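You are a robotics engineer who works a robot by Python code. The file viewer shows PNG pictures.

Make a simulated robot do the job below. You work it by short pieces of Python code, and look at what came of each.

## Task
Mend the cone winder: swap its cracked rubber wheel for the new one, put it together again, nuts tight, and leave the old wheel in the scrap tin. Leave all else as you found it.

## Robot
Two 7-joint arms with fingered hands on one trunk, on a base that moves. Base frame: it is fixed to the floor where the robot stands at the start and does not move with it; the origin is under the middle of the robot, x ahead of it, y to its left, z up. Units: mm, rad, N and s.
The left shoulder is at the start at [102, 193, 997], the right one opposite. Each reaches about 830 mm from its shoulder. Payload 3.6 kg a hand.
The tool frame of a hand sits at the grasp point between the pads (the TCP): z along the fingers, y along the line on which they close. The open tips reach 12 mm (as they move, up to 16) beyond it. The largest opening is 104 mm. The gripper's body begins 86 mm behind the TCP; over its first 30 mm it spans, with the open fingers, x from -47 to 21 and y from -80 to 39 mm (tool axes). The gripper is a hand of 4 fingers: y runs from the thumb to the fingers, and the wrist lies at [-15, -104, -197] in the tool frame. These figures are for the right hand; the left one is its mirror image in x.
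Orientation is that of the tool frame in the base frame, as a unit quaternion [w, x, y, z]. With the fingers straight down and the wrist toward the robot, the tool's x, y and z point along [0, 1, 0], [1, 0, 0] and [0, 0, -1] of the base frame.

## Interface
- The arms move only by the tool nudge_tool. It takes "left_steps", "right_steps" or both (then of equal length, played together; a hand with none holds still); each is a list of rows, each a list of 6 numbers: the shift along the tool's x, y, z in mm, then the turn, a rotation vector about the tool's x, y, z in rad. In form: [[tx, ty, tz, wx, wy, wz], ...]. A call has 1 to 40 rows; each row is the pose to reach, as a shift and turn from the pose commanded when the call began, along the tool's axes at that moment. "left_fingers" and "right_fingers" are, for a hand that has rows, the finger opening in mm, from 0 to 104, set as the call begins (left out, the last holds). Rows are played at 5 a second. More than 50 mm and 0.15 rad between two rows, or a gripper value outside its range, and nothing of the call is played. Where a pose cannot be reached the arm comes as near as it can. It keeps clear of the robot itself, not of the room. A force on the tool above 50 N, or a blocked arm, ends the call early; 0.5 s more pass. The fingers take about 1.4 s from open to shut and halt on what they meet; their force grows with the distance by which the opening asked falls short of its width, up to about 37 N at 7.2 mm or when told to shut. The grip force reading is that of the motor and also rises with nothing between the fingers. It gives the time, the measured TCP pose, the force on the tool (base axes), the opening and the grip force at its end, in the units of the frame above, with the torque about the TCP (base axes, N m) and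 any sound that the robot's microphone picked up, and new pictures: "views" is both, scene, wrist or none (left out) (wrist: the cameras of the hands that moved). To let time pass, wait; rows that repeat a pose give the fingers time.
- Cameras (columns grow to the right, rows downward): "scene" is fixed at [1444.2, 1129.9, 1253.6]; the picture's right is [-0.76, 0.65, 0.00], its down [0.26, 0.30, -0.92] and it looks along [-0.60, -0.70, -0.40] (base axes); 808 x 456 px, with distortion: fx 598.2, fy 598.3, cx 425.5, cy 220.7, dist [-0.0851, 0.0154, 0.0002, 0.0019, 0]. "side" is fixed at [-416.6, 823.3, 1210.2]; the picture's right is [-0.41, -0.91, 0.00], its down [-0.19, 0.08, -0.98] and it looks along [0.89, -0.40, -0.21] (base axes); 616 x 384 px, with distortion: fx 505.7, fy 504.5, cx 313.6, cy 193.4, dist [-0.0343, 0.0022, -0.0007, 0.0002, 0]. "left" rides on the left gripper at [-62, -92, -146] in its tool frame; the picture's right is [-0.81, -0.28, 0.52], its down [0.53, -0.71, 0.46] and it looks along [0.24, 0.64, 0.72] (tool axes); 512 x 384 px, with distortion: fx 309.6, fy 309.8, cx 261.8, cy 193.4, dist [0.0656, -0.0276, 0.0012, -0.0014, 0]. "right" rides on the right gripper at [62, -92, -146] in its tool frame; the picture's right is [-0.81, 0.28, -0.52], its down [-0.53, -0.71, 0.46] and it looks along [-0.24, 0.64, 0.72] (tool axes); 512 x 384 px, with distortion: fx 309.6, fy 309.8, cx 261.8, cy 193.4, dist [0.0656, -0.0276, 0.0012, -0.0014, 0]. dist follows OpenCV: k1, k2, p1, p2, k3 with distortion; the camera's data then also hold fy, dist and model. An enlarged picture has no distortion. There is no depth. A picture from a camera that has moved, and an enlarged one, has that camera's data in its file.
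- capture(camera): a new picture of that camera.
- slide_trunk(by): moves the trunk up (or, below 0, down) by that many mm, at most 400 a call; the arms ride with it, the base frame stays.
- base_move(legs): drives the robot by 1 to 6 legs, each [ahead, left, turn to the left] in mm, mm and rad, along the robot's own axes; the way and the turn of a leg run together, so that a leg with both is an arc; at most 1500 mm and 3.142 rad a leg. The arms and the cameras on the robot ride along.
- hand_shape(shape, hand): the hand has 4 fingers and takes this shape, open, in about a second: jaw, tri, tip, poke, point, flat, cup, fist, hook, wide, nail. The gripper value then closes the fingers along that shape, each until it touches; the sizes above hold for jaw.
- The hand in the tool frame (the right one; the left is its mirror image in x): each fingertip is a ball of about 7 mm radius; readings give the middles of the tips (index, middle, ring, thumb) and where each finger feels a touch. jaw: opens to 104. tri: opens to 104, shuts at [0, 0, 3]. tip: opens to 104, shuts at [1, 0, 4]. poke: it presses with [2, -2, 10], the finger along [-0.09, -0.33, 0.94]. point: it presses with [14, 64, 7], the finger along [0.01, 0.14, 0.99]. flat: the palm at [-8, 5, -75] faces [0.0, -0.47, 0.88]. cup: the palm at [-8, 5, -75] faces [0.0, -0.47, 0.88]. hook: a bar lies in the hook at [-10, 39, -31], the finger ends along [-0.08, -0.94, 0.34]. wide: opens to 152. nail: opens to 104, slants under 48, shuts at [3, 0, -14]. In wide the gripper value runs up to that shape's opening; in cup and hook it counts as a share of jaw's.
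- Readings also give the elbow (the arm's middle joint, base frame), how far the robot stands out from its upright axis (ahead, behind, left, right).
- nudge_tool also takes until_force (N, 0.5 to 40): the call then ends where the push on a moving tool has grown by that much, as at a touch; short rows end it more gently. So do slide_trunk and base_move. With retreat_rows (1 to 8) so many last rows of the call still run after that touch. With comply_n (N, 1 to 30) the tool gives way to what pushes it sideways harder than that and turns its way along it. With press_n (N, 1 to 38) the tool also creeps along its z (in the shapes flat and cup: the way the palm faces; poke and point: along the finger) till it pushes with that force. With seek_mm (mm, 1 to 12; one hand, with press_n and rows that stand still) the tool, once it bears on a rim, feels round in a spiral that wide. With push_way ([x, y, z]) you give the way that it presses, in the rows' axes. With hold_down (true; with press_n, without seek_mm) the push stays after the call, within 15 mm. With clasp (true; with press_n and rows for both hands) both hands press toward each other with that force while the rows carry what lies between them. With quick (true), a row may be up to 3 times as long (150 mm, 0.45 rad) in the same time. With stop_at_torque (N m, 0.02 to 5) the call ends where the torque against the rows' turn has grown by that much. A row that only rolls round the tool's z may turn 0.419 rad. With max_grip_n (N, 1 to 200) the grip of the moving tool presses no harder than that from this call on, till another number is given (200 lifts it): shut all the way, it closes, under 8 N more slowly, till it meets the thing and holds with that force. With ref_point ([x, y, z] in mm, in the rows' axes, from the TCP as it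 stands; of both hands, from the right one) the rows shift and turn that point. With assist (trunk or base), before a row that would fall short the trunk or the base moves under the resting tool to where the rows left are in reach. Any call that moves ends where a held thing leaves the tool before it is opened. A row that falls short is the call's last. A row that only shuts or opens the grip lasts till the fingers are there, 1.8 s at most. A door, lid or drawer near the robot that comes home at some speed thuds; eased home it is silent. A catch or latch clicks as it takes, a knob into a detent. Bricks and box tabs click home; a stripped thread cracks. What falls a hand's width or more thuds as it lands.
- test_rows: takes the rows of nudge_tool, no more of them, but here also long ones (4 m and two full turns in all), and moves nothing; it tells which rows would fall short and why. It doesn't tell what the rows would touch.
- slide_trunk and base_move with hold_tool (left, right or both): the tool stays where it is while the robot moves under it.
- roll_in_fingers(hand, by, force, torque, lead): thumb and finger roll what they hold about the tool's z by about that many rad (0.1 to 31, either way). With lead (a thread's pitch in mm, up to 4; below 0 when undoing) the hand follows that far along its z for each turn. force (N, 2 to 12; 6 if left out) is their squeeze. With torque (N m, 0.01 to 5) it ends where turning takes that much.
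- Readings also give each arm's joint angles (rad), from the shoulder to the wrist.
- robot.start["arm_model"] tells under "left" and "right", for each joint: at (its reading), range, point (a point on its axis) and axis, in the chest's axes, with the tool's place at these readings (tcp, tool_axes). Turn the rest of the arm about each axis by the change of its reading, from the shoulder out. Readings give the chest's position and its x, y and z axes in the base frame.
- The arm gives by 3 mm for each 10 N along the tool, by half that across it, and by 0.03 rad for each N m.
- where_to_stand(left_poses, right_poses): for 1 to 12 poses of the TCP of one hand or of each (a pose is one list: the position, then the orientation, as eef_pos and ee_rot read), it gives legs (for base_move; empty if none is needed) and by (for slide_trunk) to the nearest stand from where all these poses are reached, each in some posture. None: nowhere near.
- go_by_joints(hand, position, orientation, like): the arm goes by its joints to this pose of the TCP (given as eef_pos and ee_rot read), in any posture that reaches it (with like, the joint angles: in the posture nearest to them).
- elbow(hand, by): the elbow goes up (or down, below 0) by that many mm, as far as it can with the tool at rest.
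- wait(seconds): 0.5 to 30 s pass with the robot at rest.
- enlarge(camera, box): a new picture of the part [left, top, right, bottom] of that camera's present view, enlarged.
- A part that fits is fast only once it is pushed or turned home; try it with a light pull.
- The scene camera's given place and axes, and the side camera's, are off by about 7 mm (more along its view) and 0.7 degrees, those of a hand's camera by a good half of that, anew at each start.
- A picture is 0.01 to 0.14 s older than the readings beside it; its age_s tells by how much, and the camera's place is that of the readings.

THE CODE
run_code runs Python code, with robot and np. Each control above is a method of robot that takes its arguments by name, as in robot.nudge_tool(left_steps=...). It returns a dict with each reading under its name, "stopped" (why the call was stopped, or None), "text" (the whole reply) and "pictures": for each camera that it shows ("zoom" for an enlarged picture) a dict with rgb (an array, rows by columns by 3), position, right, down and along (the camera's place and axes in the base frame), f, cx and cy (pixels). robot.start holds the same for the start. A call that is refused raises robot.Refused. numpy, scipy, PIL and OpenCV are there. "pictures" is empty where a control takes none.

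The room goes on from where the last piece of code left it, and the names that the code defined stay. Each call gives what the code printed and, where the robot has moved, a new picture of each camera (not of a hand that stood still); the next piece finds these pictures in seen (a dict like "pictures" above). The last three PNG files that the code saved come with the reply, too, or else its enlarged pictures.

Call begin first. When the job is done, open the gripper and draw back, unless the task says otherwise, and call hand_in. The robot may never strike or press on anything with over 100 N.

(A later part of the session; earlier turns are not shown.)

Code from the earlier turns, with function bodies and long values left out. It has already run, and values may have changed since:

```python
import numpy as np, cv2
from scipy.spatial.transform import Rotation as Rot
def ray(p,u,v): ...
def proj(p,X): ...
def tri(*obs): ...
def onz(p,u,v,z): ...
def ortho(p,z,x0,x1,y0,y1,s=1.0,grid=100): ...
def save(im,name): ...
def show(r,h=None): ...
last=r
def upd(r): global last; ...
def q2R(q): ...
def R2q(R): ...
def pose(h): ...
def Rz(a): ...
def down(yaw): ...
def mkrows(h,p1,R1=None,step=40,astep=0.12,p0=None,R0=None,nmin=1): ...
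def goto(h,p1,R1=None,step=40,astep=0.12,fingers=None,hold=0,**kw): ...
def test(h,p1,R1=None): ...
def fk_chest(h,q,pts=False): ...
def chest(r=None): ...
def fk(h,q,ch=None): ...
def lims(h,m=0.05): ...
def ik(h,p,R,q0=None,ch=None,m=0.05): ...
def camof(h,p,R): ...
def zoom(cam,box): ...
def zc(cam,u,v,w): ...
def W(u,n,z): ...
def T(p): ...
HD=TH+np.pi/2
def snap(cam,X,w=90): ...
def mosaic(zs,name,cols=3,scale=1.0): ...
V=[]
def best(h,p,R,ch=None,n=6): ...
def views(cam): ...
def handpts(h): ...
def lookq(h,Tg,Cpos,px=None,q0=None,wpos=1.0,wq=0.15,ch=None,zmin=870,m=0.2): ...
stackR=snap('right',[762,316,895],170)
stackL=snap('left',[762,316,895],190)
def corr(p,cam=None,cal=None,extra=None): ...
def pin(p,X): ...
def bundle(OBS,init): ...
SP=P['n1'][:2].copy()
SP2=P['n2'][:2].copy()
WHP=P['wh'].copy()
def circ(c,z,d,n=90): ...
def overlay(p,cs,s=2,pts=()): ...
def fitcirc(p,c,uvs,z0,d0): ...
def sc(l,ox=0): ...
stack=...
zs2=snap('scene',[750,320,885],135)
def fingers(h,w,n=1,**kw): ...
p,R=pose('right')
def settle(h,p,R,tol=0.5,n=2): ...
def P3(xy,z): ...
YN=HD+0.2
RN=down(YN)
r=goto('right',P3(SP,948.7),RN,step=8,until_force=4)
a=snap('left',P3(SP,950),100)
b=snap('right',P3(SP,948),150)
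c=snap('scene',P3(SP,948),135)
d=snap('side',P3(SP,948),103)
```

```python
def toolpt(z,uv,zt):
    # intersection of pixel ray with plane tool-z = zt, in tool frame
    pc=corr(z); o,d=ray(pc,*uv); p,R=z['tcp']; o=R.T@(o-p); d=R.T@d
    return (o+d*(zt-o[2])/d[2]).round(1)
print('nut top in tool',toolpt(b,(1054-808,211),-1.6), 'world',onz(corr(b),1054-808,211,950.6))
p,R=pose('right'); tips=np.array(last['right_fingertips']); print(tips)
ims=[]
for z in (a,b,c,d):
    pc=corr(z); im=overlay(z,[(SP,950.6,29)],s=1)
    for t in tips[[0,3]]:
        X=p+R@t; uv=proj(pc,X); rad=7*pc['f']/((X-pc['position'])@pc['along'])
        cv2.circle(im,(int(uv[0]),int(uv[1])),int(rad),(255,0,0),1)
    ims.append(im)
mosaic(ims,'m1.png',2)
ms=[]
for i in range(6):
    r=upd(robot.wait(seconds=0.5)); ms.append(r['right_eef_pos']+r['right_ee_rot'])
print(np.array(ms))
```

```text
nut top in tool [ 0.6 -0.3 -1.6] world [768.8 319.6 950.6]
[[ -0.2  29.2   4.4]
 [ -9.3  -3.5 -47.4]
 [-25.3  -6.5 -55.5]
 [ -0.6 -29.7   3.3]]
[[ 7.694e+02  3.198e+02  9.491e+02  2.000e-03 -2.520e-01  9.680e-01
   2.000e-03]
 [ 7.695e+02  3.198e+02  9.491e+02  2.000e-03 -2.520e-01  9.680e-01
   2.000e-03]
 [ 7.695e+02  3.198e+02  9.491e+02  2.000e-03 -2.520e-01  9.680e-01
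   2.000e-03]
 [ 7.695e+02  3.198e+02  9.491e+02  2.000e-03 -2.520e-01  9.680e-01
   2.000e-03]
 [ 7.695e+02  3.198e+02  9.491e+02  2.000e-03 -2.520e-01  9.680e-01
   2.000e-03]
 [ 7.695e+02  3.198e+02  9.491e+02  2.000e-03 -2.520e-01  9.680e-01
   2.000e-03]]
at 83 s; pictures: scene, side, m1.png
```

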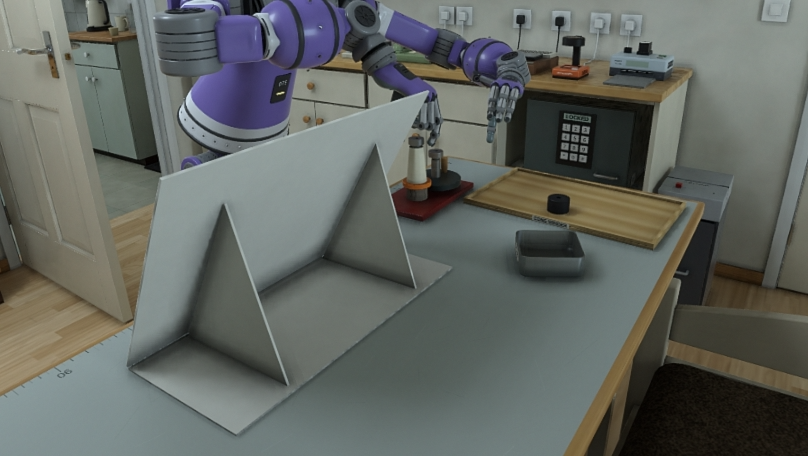

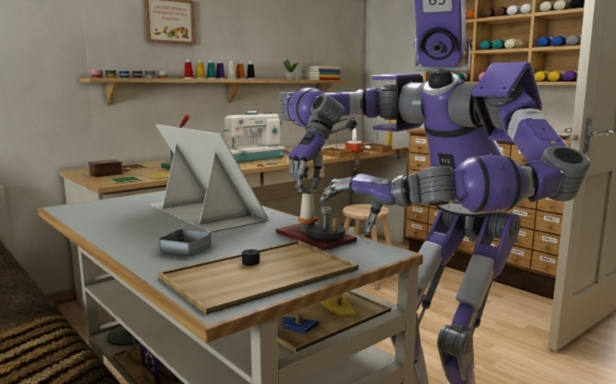

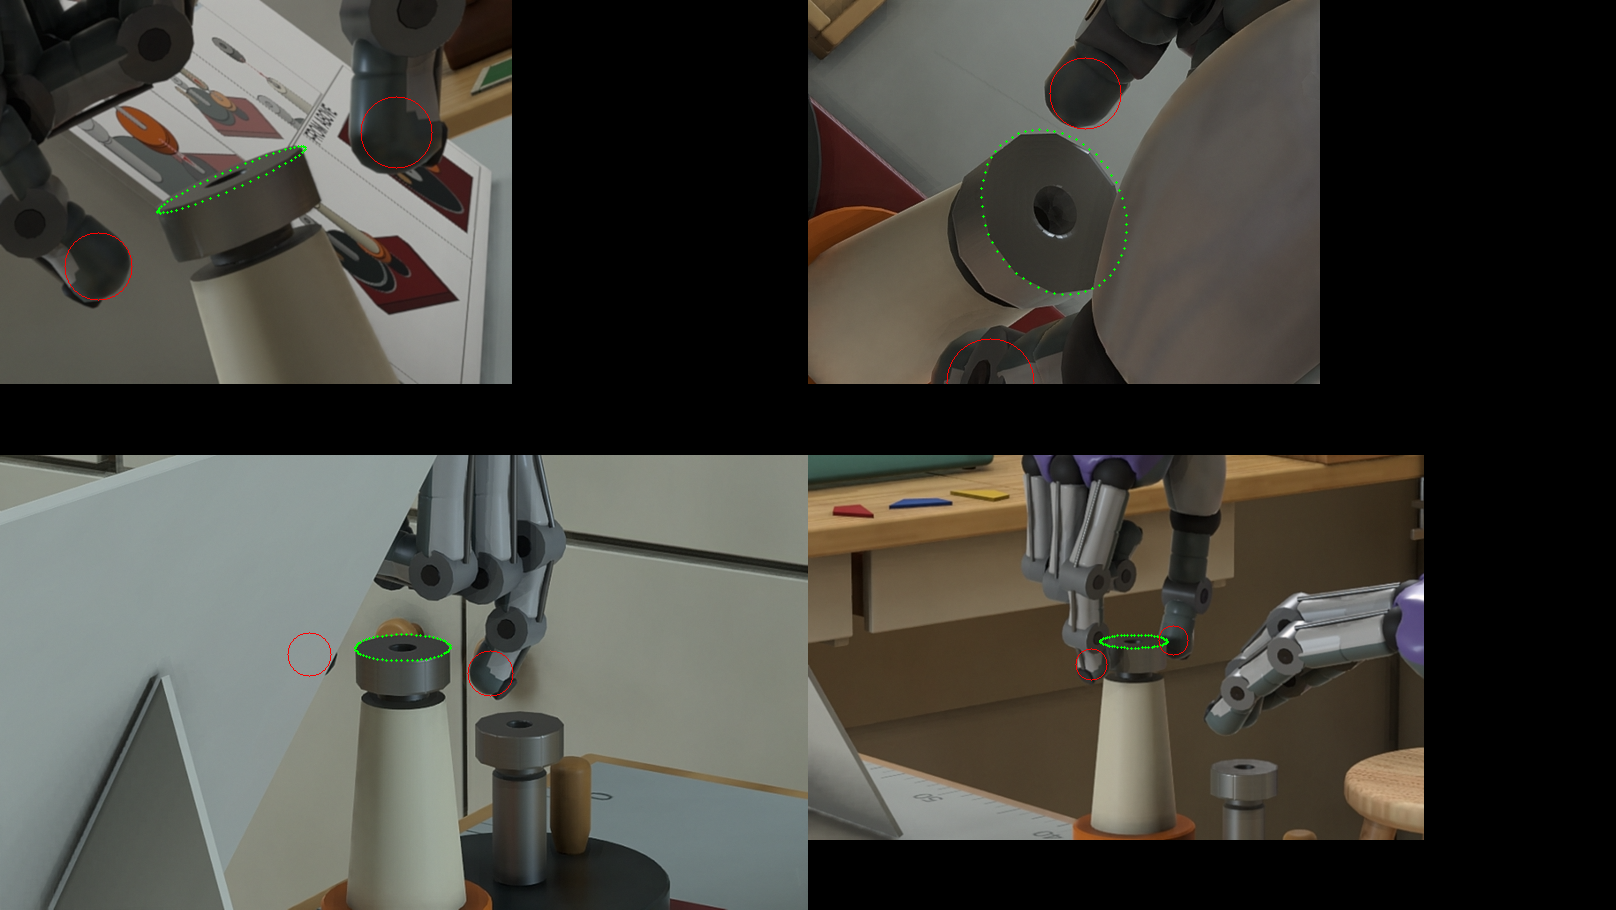

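```python
REFS=snap('scene',[750,320,885],135); REFL=snap('left',P3(SP,945),86); REFR=snap('right',P3(SP,948),110)
r=upd(robot.roll_in_fingers(hand='right',by=-1.3,force=8,lead=-1.25)); print(r['text'])
a=snap('left',P3(SP,945),86);b=snap('right',P3(SP,948),110);c=snap('scene',[750,320,885],135)
mosaic([REFL,a,REFR,b],'m1.png',2); mosaic([REFS,c],'m2.png',2)
```

```text
clock: 91.6
left_eef_pos: [559.9, 310.6, 928.8]
left_ee_rot: [0.215, 0.383, 0.86, 0.261]
left_wrist_force: [0.4, -0.3, 0.1]
left_mean force: [0.05, 0.01, 0.1]
left_moment: [0.0, 0.01, -0.01]
left_width: 103.7
left_gripper_force: 0.1
left_shape: jaw
left_fingertips: [[-6.3, 59.2, 3.3], [11.1, 58.3, 3.5], [27.7, 59.6, -0.5], [-0.3, -58.7, 2.9]]
left_joint angles: [1.386, 0.873, -1.011, 1.58, 2.335, -0.717, -1.101]
left_elbow: [333.3, -77.2, 1028.7]
right_eef_pos: [766.5, 311.4, 948.9]
right_ee_rot: [-0.001, 0.786, -0.619, 0.001]
right_wrist_force: [0.2, 0.5, -0.1]
right_mean force: [1.53, -2.05, -0.02]
right_moment: [0.04, -0.02, 0.0]
right_width: 34.7
right_gripper_force: 0.1
right_shape: tip
right_fingertips: [[-0.3, 23.7, 4.0], [-9.3, -3.5, -47.4], [-25.3, -6.5, -55.5], [0.0, -25.2, 2.9]]
right_joint angles: [1.696, 0.883, -1.089, 1.806, 1.759, -1.279, -0.653]
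right_elbow: [1113.4, 213.6, 1089.0]
trunk travel left (down, up): [-390.0, 146.0]
robot x, y, heading: [802.9, -182.5, 1.901]
stands out: [607.0, 261.0, 492.0, 493.0]
chest position: [789.4, -131.3, 1165.7]
chest axes: [[-0.2787, 0.8285, -0.4856], [-0.9478, -0.3188, 0.0], [-0.1548, 0.4603, 0.8742]]
stops so far: 1
fingers rolled: -1.292
strokes: 2
at 92 s; pictures: scene, right, side, m1.png, m2.png
```

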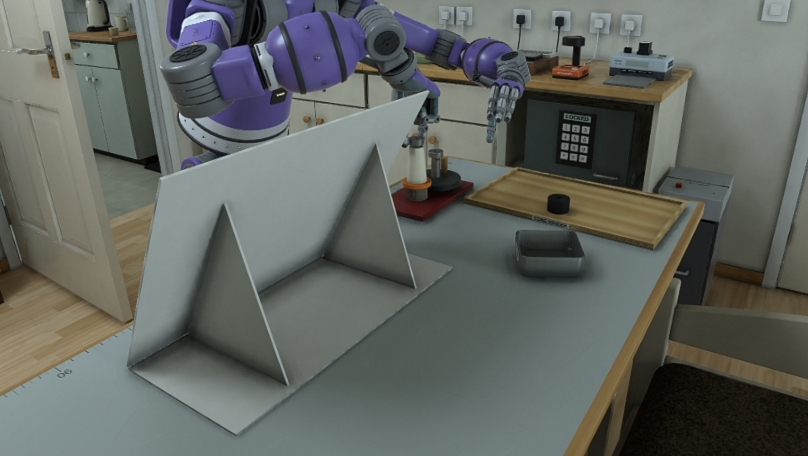

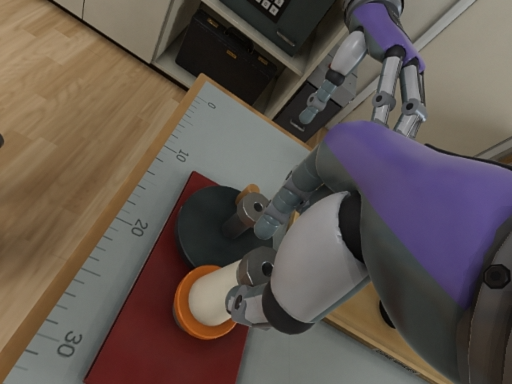

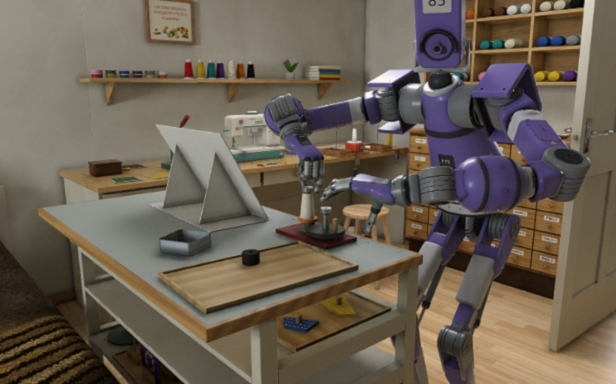

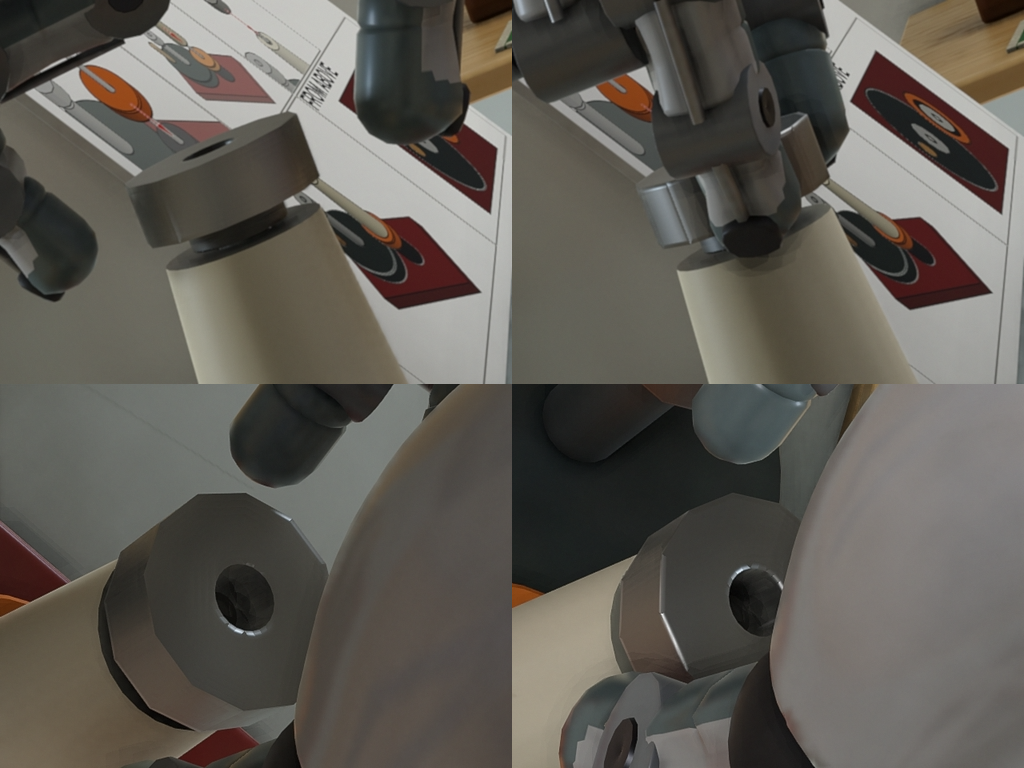

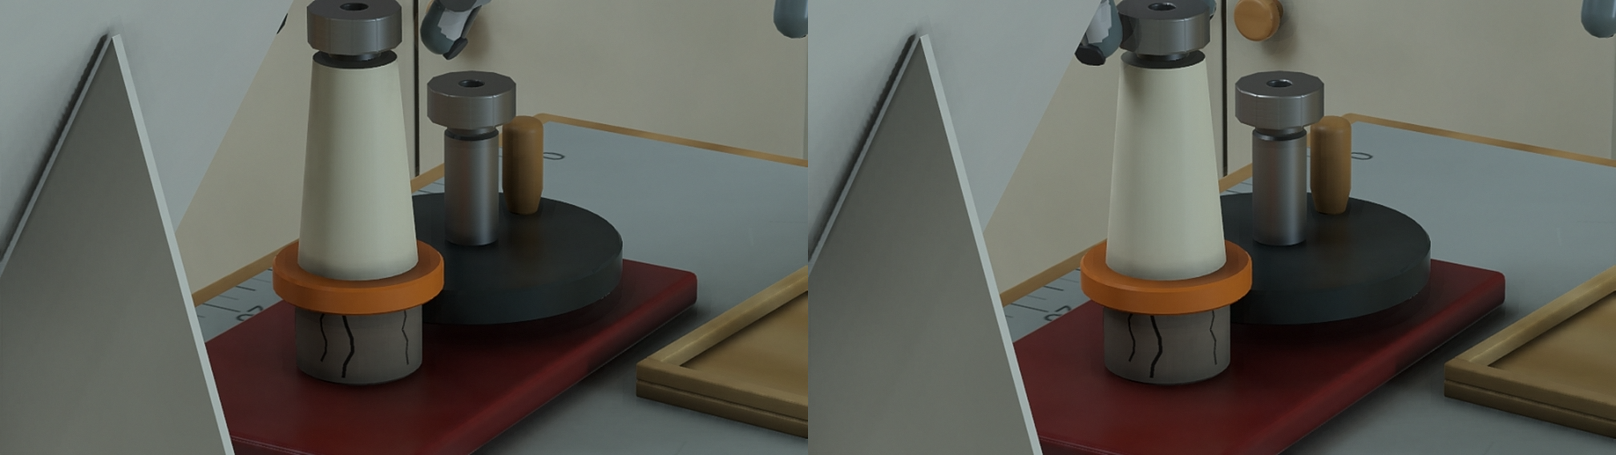

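```python
r=fingers('right',50)
p,R=pose('right'); r=goto('right',p+[0,0,30],R,step=15); show(r,'right')
r=goto('right',P3(SP,979),RN); show(r,'right')
def topview(z,c,zz,half=20,s=0.1):
    pc=corr(z); return ortho(pc,zz,c[0]-half,c[0]+half,c[1]-half,c[1]+half,s,grid=0)
b2=snap('right',P3(SP,950),90)
mosaic([topview(REFR,SP,950.6),topview(V[4][0],SP,950.6),topview(b2,SP,950.6)],'m1.png')
```

```text
stopped: None | clock 93.4 | base [802.9, -182.5, 1.901]
right [767.0, 310.5, 979.2] [-0.001, 0.786, -0.619, 0.001] F [-1.1, 0.4, 0.5] M [0.01, 0.0, 0.04] w 48.7 g 0.1 elb [1109.9, 216.5, 1099.5]
stopped: None | clock 96.0 | base [802.8, -182.5, 1.901]
right [769.5, 319.7, 979.3] [-0.003, -0.249, 0.968, 0.0] F [1.2, 0.5, -0.1] M [-0.02, -0.03, 0.03] w 48.7 g 0.1 elb [1112.9, 217.6, 1100.4]
at 96 s; pictures: scene, right, side, m1.png
```

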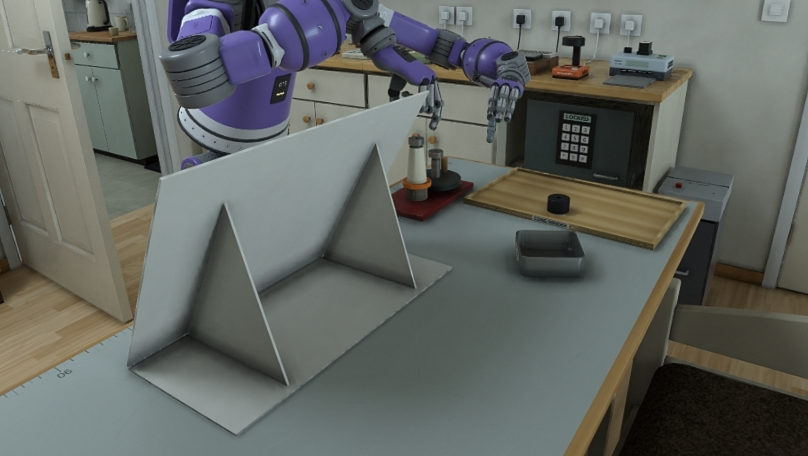

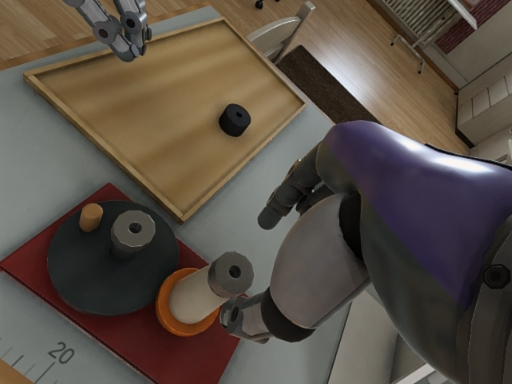

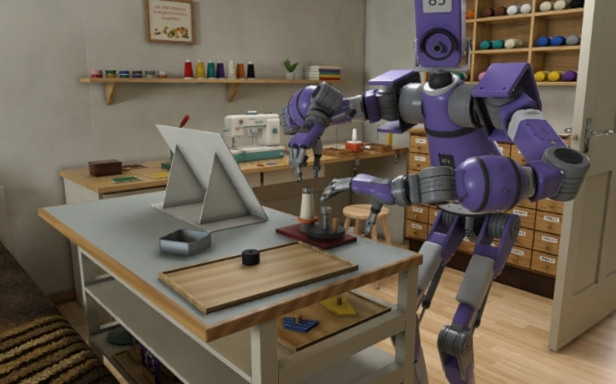

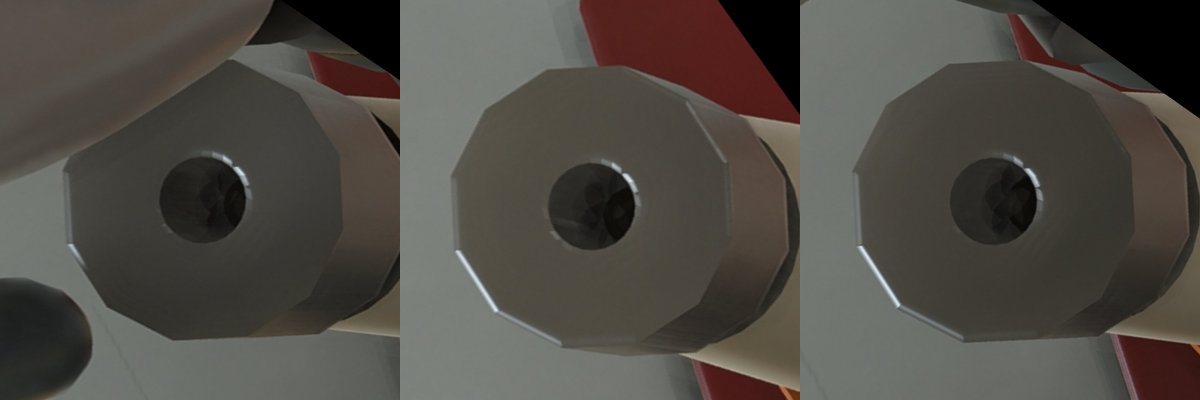

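```python
def rel(h,rows,**kw):
    return upd(robot.nudge_tool(**{h+'_steps':[[float(x) for x in r_] for r_ in rows]},**kw))
def brief(r,h):
    print('stop:',r['stopped'],'|',r[h+'_eef_pos'],'yaw',round(float((np.arctan2(*q2R(r[h+'_ee_rot'])[1::-1,1])-HD+np.pi)%(2*np.pi)-np.pi),3),'F',r.get(h+'_mean force',r[h+'_wrist_force']),'M',r[h+'_moment'],'w',r[h+'_width'],'g',r[h+'_gripper_force'],{k:v for k,v in r.items() if 'sound' in k or 'touch' in k or 'heard' in k})
r=upd(robot.hand_shape(shape='tri',hand='right'))
r=goto('right',P3(SP,979),down(HD),fingers=46,hold=3); brief(r,'right')
r=goto('right',P3(SP,948.9),down(HD),step=8,until_force=4); brief(r,'right')
r=fingers('right',0,n=3,max_grip_n=30); print(r['text'])
a=snap('left',P3(SP,945),86);b=snap('right',P3(SP,948),110);c=snap('scene',P3(SP,945),135)
mosaic([a,b,c],'m1.png',2)
```

```text
stop: None | [769.5, 321.5, 979.8] yaw -0.004 F [0.05, -0.13, -0.29] M [-0.02, -0.03, 0.02] w 44.0 g 0.2 {}
stop: None | [768.4, 320.0, 948.9] yaw 0.004 F [0.4, 0.1, -1.0] M [0.0, 0.04, 0.0] w 45.5 g 0.0 {}
clock: 102.3
left_eef_pos: [559.8, 310.7, 928.8]
left_ee_rot: [0.215, 0.383, 0.86, 0.261]
left_wrist_force: [-0.2, 0.8, -0.6]
left_mean force: [-0.06, 0.14, 0.02]
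left_moment: [0.03, 0.03, 0.03]
left_width: 103.7
left_gripper_force: 0.0
left_shape: jaw
left_fingertips: [[-6.3, 59.2, 3.3], [11.1, 58.3, 3.5], [27.7, 59.6, -0.5], [-0.3, -58.7, 2.9]]
left_joint angles: [1.389, 0.874, -1.011, 1.581, 2.335, -0.717, -1.1]
left_elbow: [330.1, -77.3, 1026.5]
right_eef_pos: [768.1, 320.1, 948.7]
right_ee_rot: [0.0, -0.153, 0.988, -0.001]
right_wrist_force: [-0.6, -0.5, 0.4]
right_mean force: [-0.25, 0.36, 0.03]
right_moment: [0.0, -0.02, -0.03]
right_width: 20.4
right_gripper_force: 21.3
right_shape: tri
right_fingertips: [[9.1, 15.9, 2.2], [-7.7, 17.3, 4.5], [-24.8, -7.4, -61.1], [1.3, -19.1, 1.9]]
right_touch: [[6.1, 11.5, 3.2], [-6.3, 13.2, 3.7], -, [-0.5, -14.1, 1.8]]
right_joint angles: [1.738, 0.833, -1.213, 2.224, 0.822, -1.616, 1.269]
right_elbow: [1096.6, 223.8, 1088.6]
right joints allow a turn about the tool's z of: [1.745, -4.014]
trunk travel left (down, up): [-390.0, 146.0]
robot x, y, heading: [802.9, -182.5, 1.901]
stands out: [607.0, 261.0, 492.0, 475.0]
chest position: [788.3, -132.0, 1164.2]
chest axes: [[-0.2785, 0.8279, -0.4868], [-0.9478, -0.3188, 0.0], [-0.1552, 0.4614, 0.8735]]
stops so far: 1
at 102 s; pictures: scene, right, side, m1.png
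```

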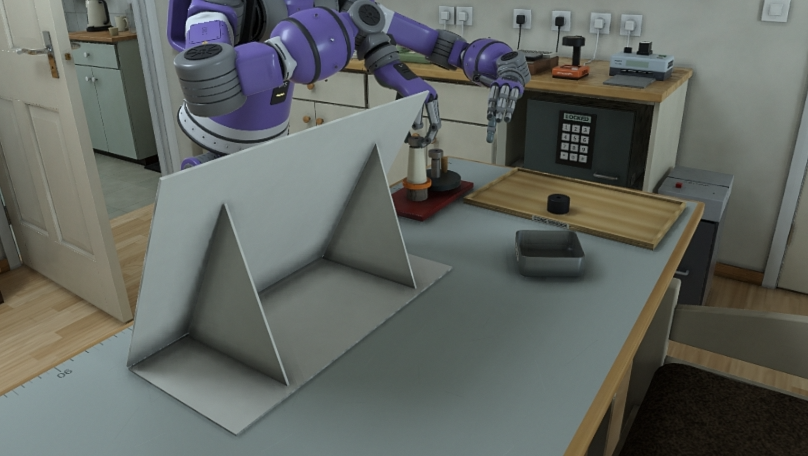

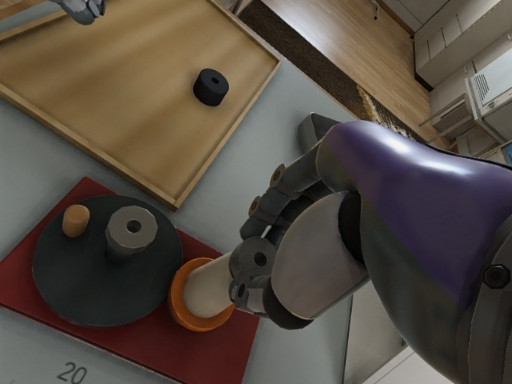

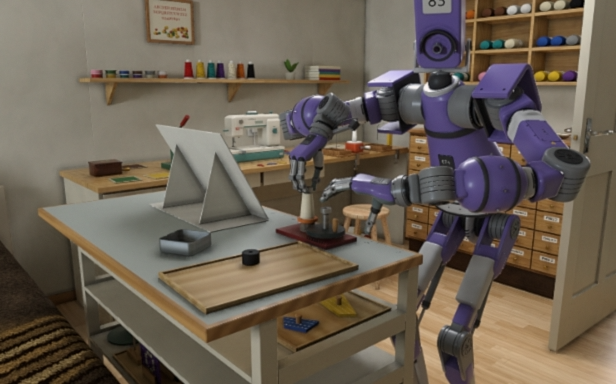

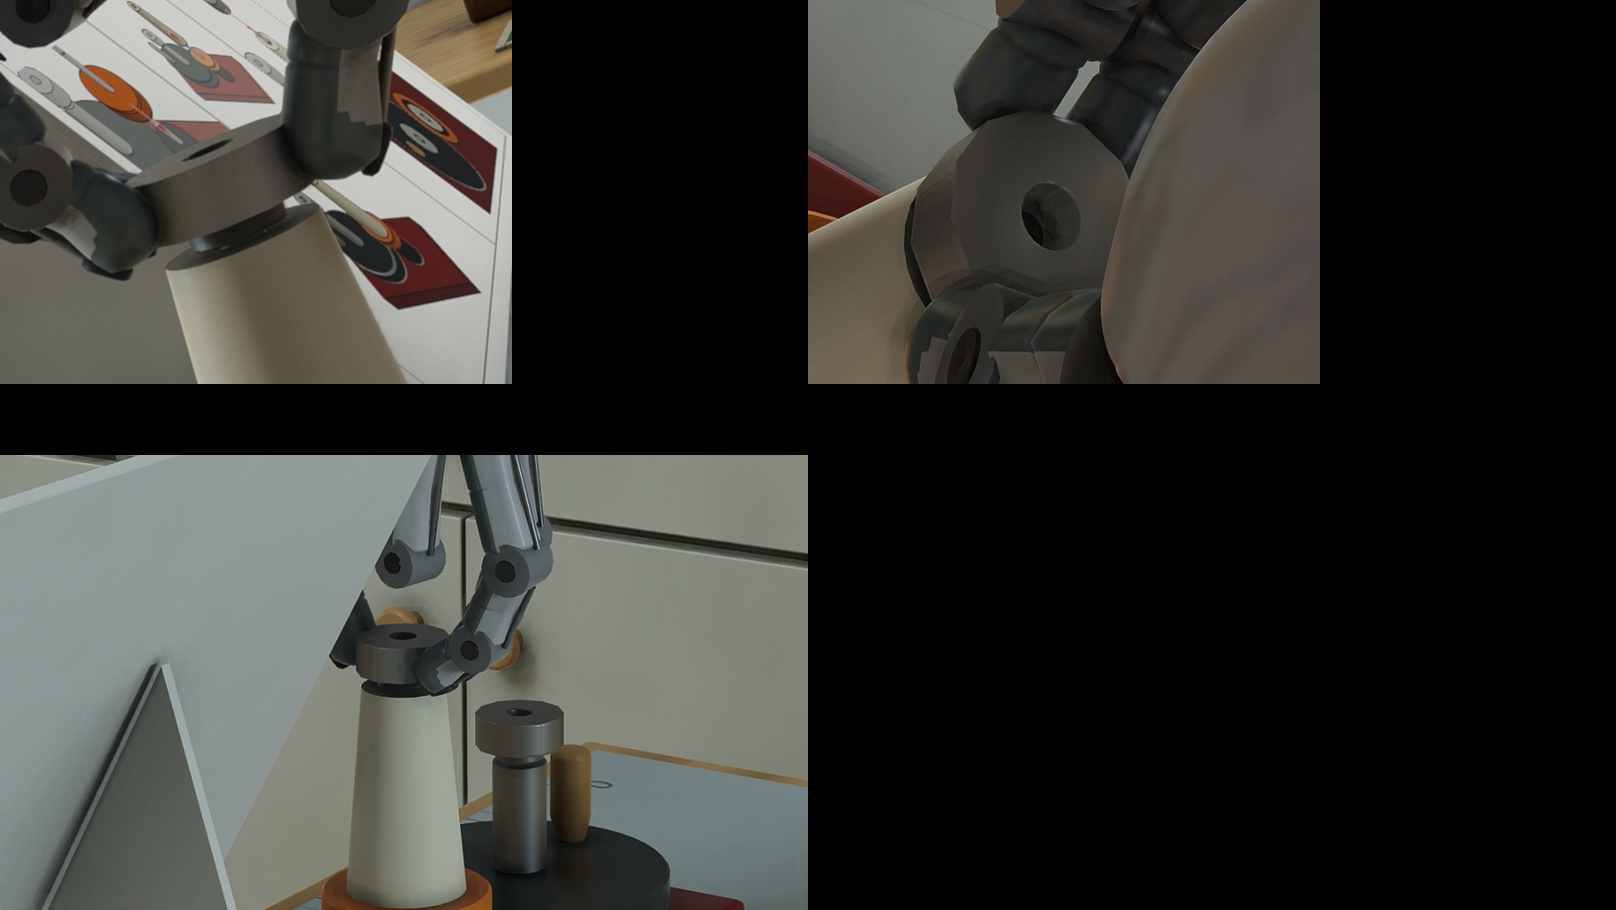

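```python
def brief(r,h):
    yaw=(np.arctan2(*q2R(r[h+'_ee_rot'])[1::-1,1])-HD+np.pi)%(2*np.pi)-np.pi
    ex={k:v for k,v in r.items() if any(s in k for s in('sound','heard','micro'))}
    print('stop:',r['stopped'],'|',r[h+'_eef_pos'],'yaw %.3f'%yaw,'F',r.get(h+'_mean force',r[h+'_wrist_force']),'M',r[h+'_moment'],'w',r[h+'_width'],'g',r[h+'_gripper_force'],ex if ex else '')
for i in range(6):
    r=rel('right',[[0,0,0,0,0,-0.03]]+[[0,0,0,0,0,-0.06]]*3); brief(r,'right')
    if abs(r['right_moment'][2])>0.6 or r['stopped']: break
print(r['right_fingertips'],r['right_touch'])
c=snap('scene',[750,320,885],135); b=snap('right',P3(SP,948),110)
mosaic([REFS,c],'m2.png',2); mosaic([topview(REFR,SP,950.6),topview(b,SP,950.6)],'m1.png',2)
```

```text
stop: None | [767.9, 319.9, 948.7] yaw 0.059 F [-0.88, 0.01, 0.05] M [0.0, -0.01, -0.04] w 19.4 g 21.6 
stop: None | [768.0, 320.4, 949.3] yaw 0.120 F [-1.89, -0.21, -0.19] M [0.04, 0.04, -0.07] w 18.5 g 30.4 
stop: None | [768.0, 320.5, 949.0] yaw 0.178 F [-1.78, -1.49, 2.36] M [-0.01, 0.0, -0.18] w 18.6 g 30.2 
stop: None | [768.4, 320.3, 948.9] yaw 0.233 F [-0.54, -1.03, 2.7] M [0.01, 0.02, -0.26] w 18.4 g 30.1 
stop: None | [768.2, 318.9, 948.2] yaw 0.292 F [2.3, 0.64, 0.97] M [0.0, 0.02, -0.29] w 18.5 g 29.9 
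stop: None | [768.4, 319.4, 948.3] yaw 0.351 F [3.67, -0.47, 0.51] M [0.0, -0.01, -0.21] w 18.6 g 29.9 
[[9.3, 14.5, 3.6], [-9.2, 15.1, 2.7], [-24.9, -4.1, -66.6], [-1.2, -19.4, 2.1]] [[6.9, 10.7, 3.3], [-7.3, 12.2, 2.5], None, [-1.0, -15.8, 2.1]]
at 108 s; pictures: scene, right, side, m2.png, m1.png
```

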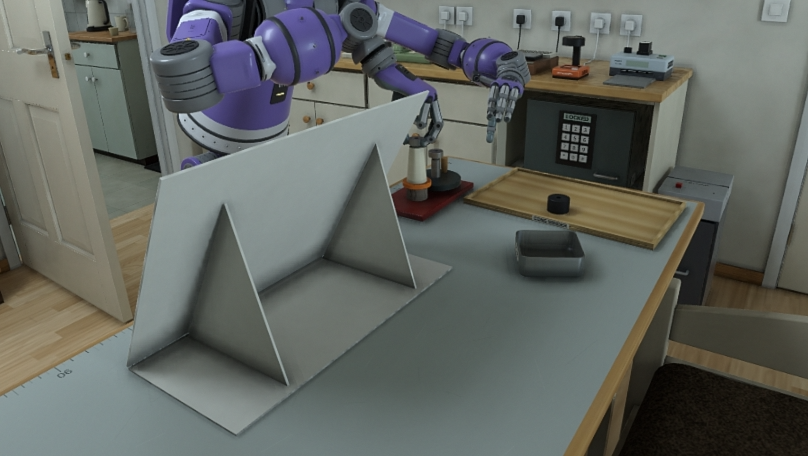

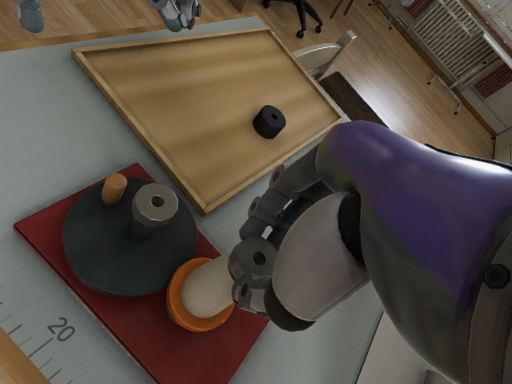

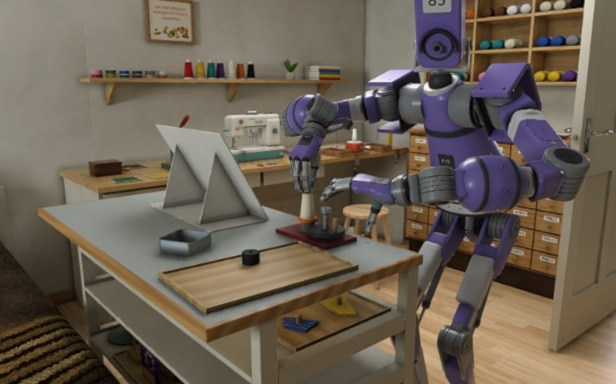

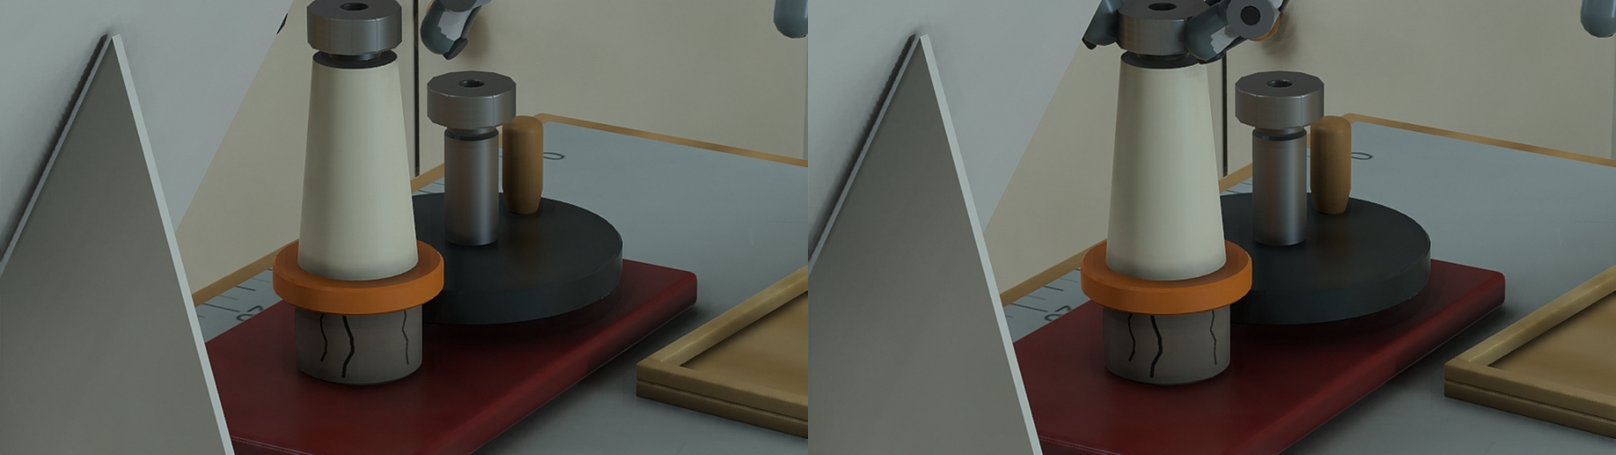

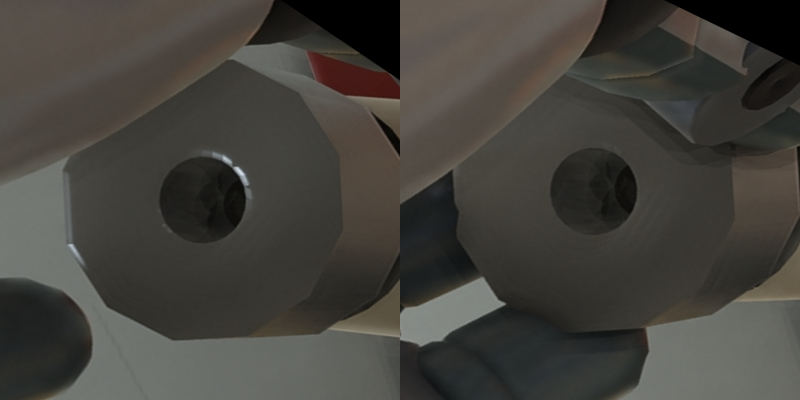

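```python
def nutangle(z,c,zz,rad=14.0):
    # orientation (mod 30 deg) and centre of the 12-gon from edge strength in the rectified top view
    s=0.1; im=topview(z,c,zz,20,s).astype(np.float32); g=cv2.GaussianBlur(im,(0,0),1.5)
    gx=cv2.Sobel(g,cv2.CV_32F,1,0);gy=cv2.Sobel(g,cv2.CV_32F,0,1)
    k=np.argmax(gx**2+gy**2,2)[...,None]; gx=np.take_along_axis(gx,k,2)[...,0];gy=np.take_along_axis(gy,k,2)[...,0]
    yy,xx=np.mgrid[:400,:400]-200; rr=np.hypot(xx,yy)*s
    m=np.hypot(gx,gy); an=np.arctan2(gy,gx); rad_al=np.abs(np.cos(an-np.arctan2(yy,xx)))
    w=np.minimum(m,40)*(m>6)*(np.abs(rr-rad)<1.8)*(rad_al>0.93)
    zc_=(w*np.exp(12j*an)).sum()/w.sum()
    return round(float(-np.degrees(np.angle(zc_))/12%30),1),round(float(abs(zc_)),2)
print(nutangle(REFR,SP,950.6),nutangle(b2,SP,950.6),nutangle(b,SP,950.6))
r=fingers('right',0,n=3,max_grip_n=200); brief(r,'right')
for i in range(6):
    r=rel('right',[[0,0,0,0,0,-0.03]]+[[0,0,0,0,0,-0.06]]*3); brief(r,'right')
    b=snap('right',P3(SP,948),110); print('   ',nutangle(b,SP,950.6))
    if abs(r['right_moment'][2])>0.7 or r['stopped']: break
print(r['right_fingertips'],r['right_touch'])
c=snap('scene',[750,320,885],135)
mosaic([REFS,c],'m2.png',2); mosaic([topview(REFR,SP,950.6),topview(b,SP,950.6)],'m1.png',2)
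```

```text
(3.3, 0.64) (3.5, 0.63) (4.1, 0.26)
stop: None | [770.1, 320.7, 947.8] yaw 0.351 F [4.13, -0.21, 1.03] M [0.03, -0.01, -0.23] w 16.9 g 36.7 
stop: None | [770.3, 321.1, 947.9] yaw 0.414 F [3.92, 0.84, 1.02] M [-0.01, -0.02, -0.25] w 16.9 g 36.9 
    (3.4, 0.25)
stop: None | [770.1, 321.0, 947.9] yaw 0.473 F [2.2, 2.41, 1.07] M [0.0, -0.01, -0.22] w 17.8 g 36.8 
    (2.4, 0.22)
stop: None | [769.3, 322.2, 948.0] yaw 0.529 F [4.95, 0.93, 3.03] M [-0.03, -0.02, -0.33] w 17.2 g 36.8 
    (6.9, 0.23)
stop: None | [768.7, 320.8, 948.2] yaw 0.593 F [1.83, 0.83, 0.65] M [-0.01, -0.03, -0.27] w 16.9 g 37.1 
    (12.7, 0.22)
stop: None | [766.3, 318.3, 948.1] yaw 0.669 F [-0.33, -5.36, 0.11] M [0.09, 0.08, -0.03] w 14.6 g 36.9 
    (16.0, 0.35)
stop: None | [768.9, 321.2, 947.9] yaw 0.719 F [2.6, 0.97, 0.7] M [0.0, -0.02, 0.04] w 16.2 g 37.0 
    (26.8, 0.24)
[[8.9, 14.3, 3.3], [-9.9, 13.1, 2.7], [-24.9, -4.1, -66.6], [0.5, -19.5, 2.0]] [[8.3, 10.9, 2.8], [-8.1, 10.0, 2.8], None, [0.9, -14.3, 1.8]]
at 115 s; pictures: scene, right, side, m2.png, m1.png
```

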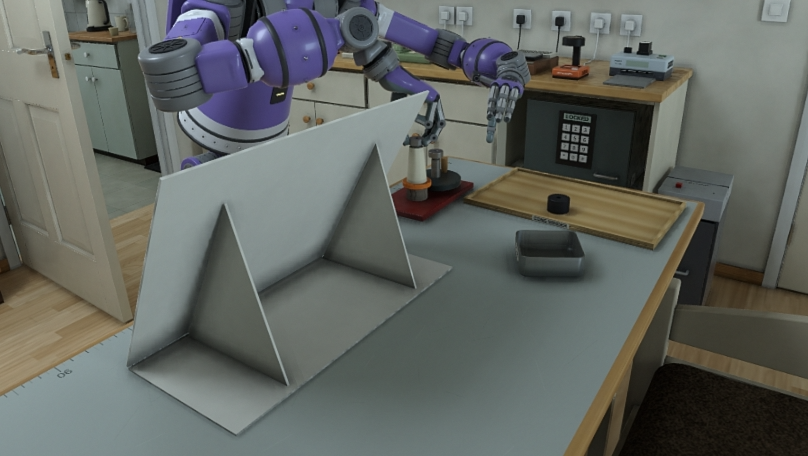

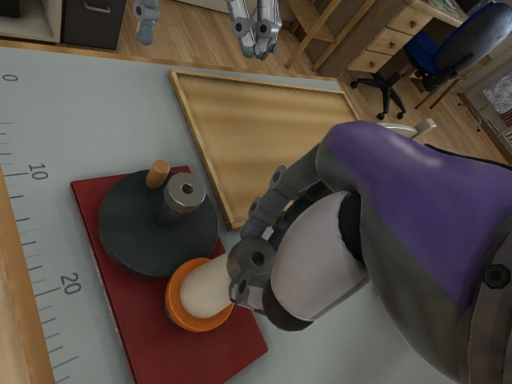

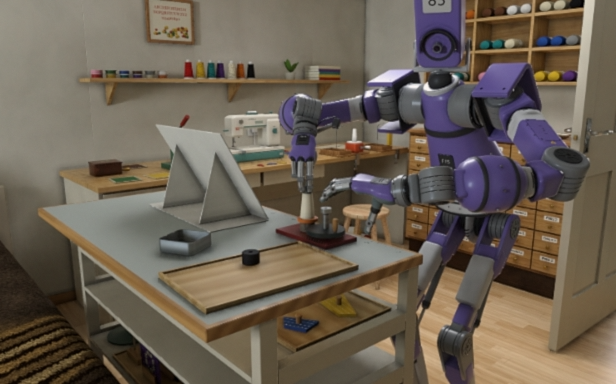

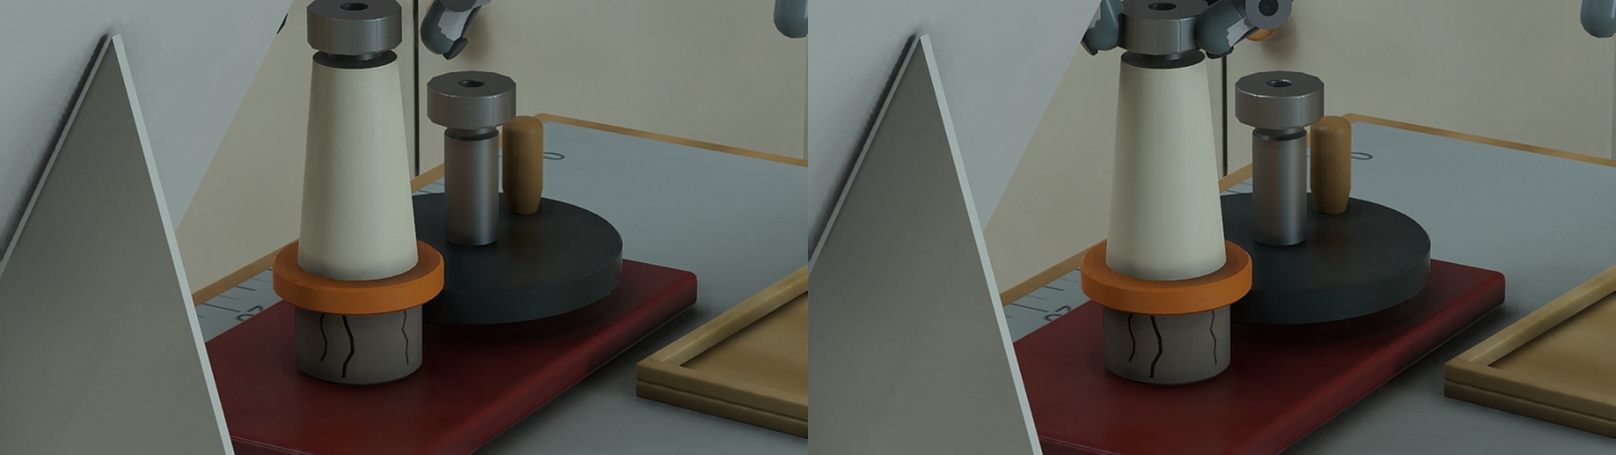

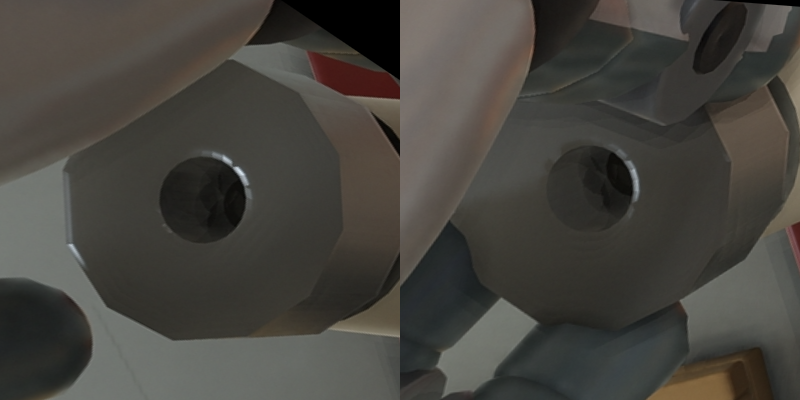

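```python
def yawof(h):
    R=pose(h)[1]; return float((np.arctan2(R[1,1],R[0,1])-HD+np.pi)%(2*np.pi)-np.pi)
def spin(h,d,dz=0,st=0.2,hold=0,**kw):   # d>0: anticlockwise seen from above
    n=int(np.ceil(abs(d)/st)); rows=[[0,0,-dz*(i+1)/n,0,0,-d*(i+1)/n] for i in range(n)]
    return rel(h,rows+[rows[-1]]*hold,**kw)
def recenter(h,p,R,g=0.7,**kw):
    pp,RR=pose(h); w=Rot.from_matrix(RR.T@R).as_rotvec()*g; d=RR.T@(p-pp)*g
    return rel(h,[np.r_[d,w]]*2,**kw)
SBOX=[348,104,483,180]
def nutrise():
    z=zoom('scene',SBOX); z['cam']='scene'
    return z
def rise_of(z,z0,c=None,zz=950.6):
    u,v=proj(corr(z0),P3(SP if c is None else c,zz)); u=int(round(u));v=int(round(v))
    t=z0['rgb'][v-9:v+9,u-20:u+20].astype(np.float32); s=z['rgb'][v-60:v+30,u-35:u+35].astype(np.float32)
    t=cv2.resize(t,None,fx=4,fy=4,interpolation=cv2.INTER_CUBIC);s=cv2.resize(s,None,fx=4,fy=4,interpolation=cv2.INTER_CUBIC)
    m=cv2.matchTemplate(s,t,cv2.TM_CCOEFF_NORMED); _,mx,_,loc=cv2.minMaxLoc(m)
    du=loc[0]/4-15; dv=loc[1]/4-51
    k=proj(corr(z0),P3(SP,zz+1))-proj(corr(z0),P3(SP,zz))
    return round(dv/k[1],2),round(du,1),round(mx,2)
ZN=948.7; turned=0.42
r=fingers('right',42,max_grip_n=10)
r=spin('right',-0.3-yawof('right'),st=0.3); r=recenter('right',P3(SP,ZN),down(HD-0.3)); brief(r,'right')
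Z0=nutrise()
for k in range(4):
    r=fingers('right',0,n=2,max_grip_n=10); brief(r,'right')
    r=spin('right',1.3,dz=0.3,hold=2); brief(r,'right'); turned+=1.3
    r=fingers('right',42)
    r=spin('right',-1.3,st=0.3)
    z=nutrise(); rs=rise_of(z,Z0); print('turned',turned,'rise',rs)
    r=recenter('right',P3(SP,ZN+max(rs[0],0)),down(HD-0.3))
mosaic([Z0,z],'m1.png',2)
```

```text
stop: None | [768.0, 320.5, 948.5] yaw -0.295 F [0.6, 0.0, -1.5] M [-0.01, 0.02, -0.01] w 42.1 g 0.0 
stop: None | [766.6, 320.9, 948.1] yaw -0.293 F [-0.19, 0.13, 0.27] M [-0.01, 0.02, 0.01] w 20.2 g 9.8 
stop: None | [767.2, 316.8, 948.4] yaw 1.005 F [1.73, -6.91, -0.33] M [-0.01, -0.01, -0.08] w 19.9 g 10.0 
turned 1.72 rise (np.float64(0.24), 0.0, 0.98)
stop: None | [769.2, 320.4, 948.7] yaw -0.301 F [-0.39, -0.24, 0.11] M [-0.01, -0.02, 0.0] w 22.2 g 8.1 
stop: None | [769.7, 320.3, 949.4] yaw 1.002 F [1.3, -0.44, -0.6] M [0.0, -0.02, -0.04] w 19.7 g 10.1 
turned 3.02 rise (np.float64(0.47), 0.0, 0.99)
stop: None | [768.8, 320.3, 948.7] yaw -0.301 F [-0.32, 1.1, 0.17] M [0.03, 0.02, 0.01] w 20.2 g 7.3 
stop: None | [769.2, 320.3, 949.0] yaw 1.002 F [0.3, -0.06, -0.31] M [0.0, -0.01, -0.01] w 20.2 g 7.1 
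turned 4.32 rise (np.float64(0.71), 0.0, 0.99)
stop: None | [769.3, 318.8, 949.3] yaw -0.299 F [-0.14, 0.24, -0.14] M [0.02, 0.02, -0.01] w 21.1 g 9.1 
stop: None | [769.9, 320.2, 949.6] yaw 1.005 F [4.36, -0.66, -0.25] M [-0.03, -0.01, -0.06] w 21.5 g 9.9 
turned 5.62 rise (np.float64(1.02), 0.0, 0.99)
at 150 s; pictures: scene, right, side, m1.png
```

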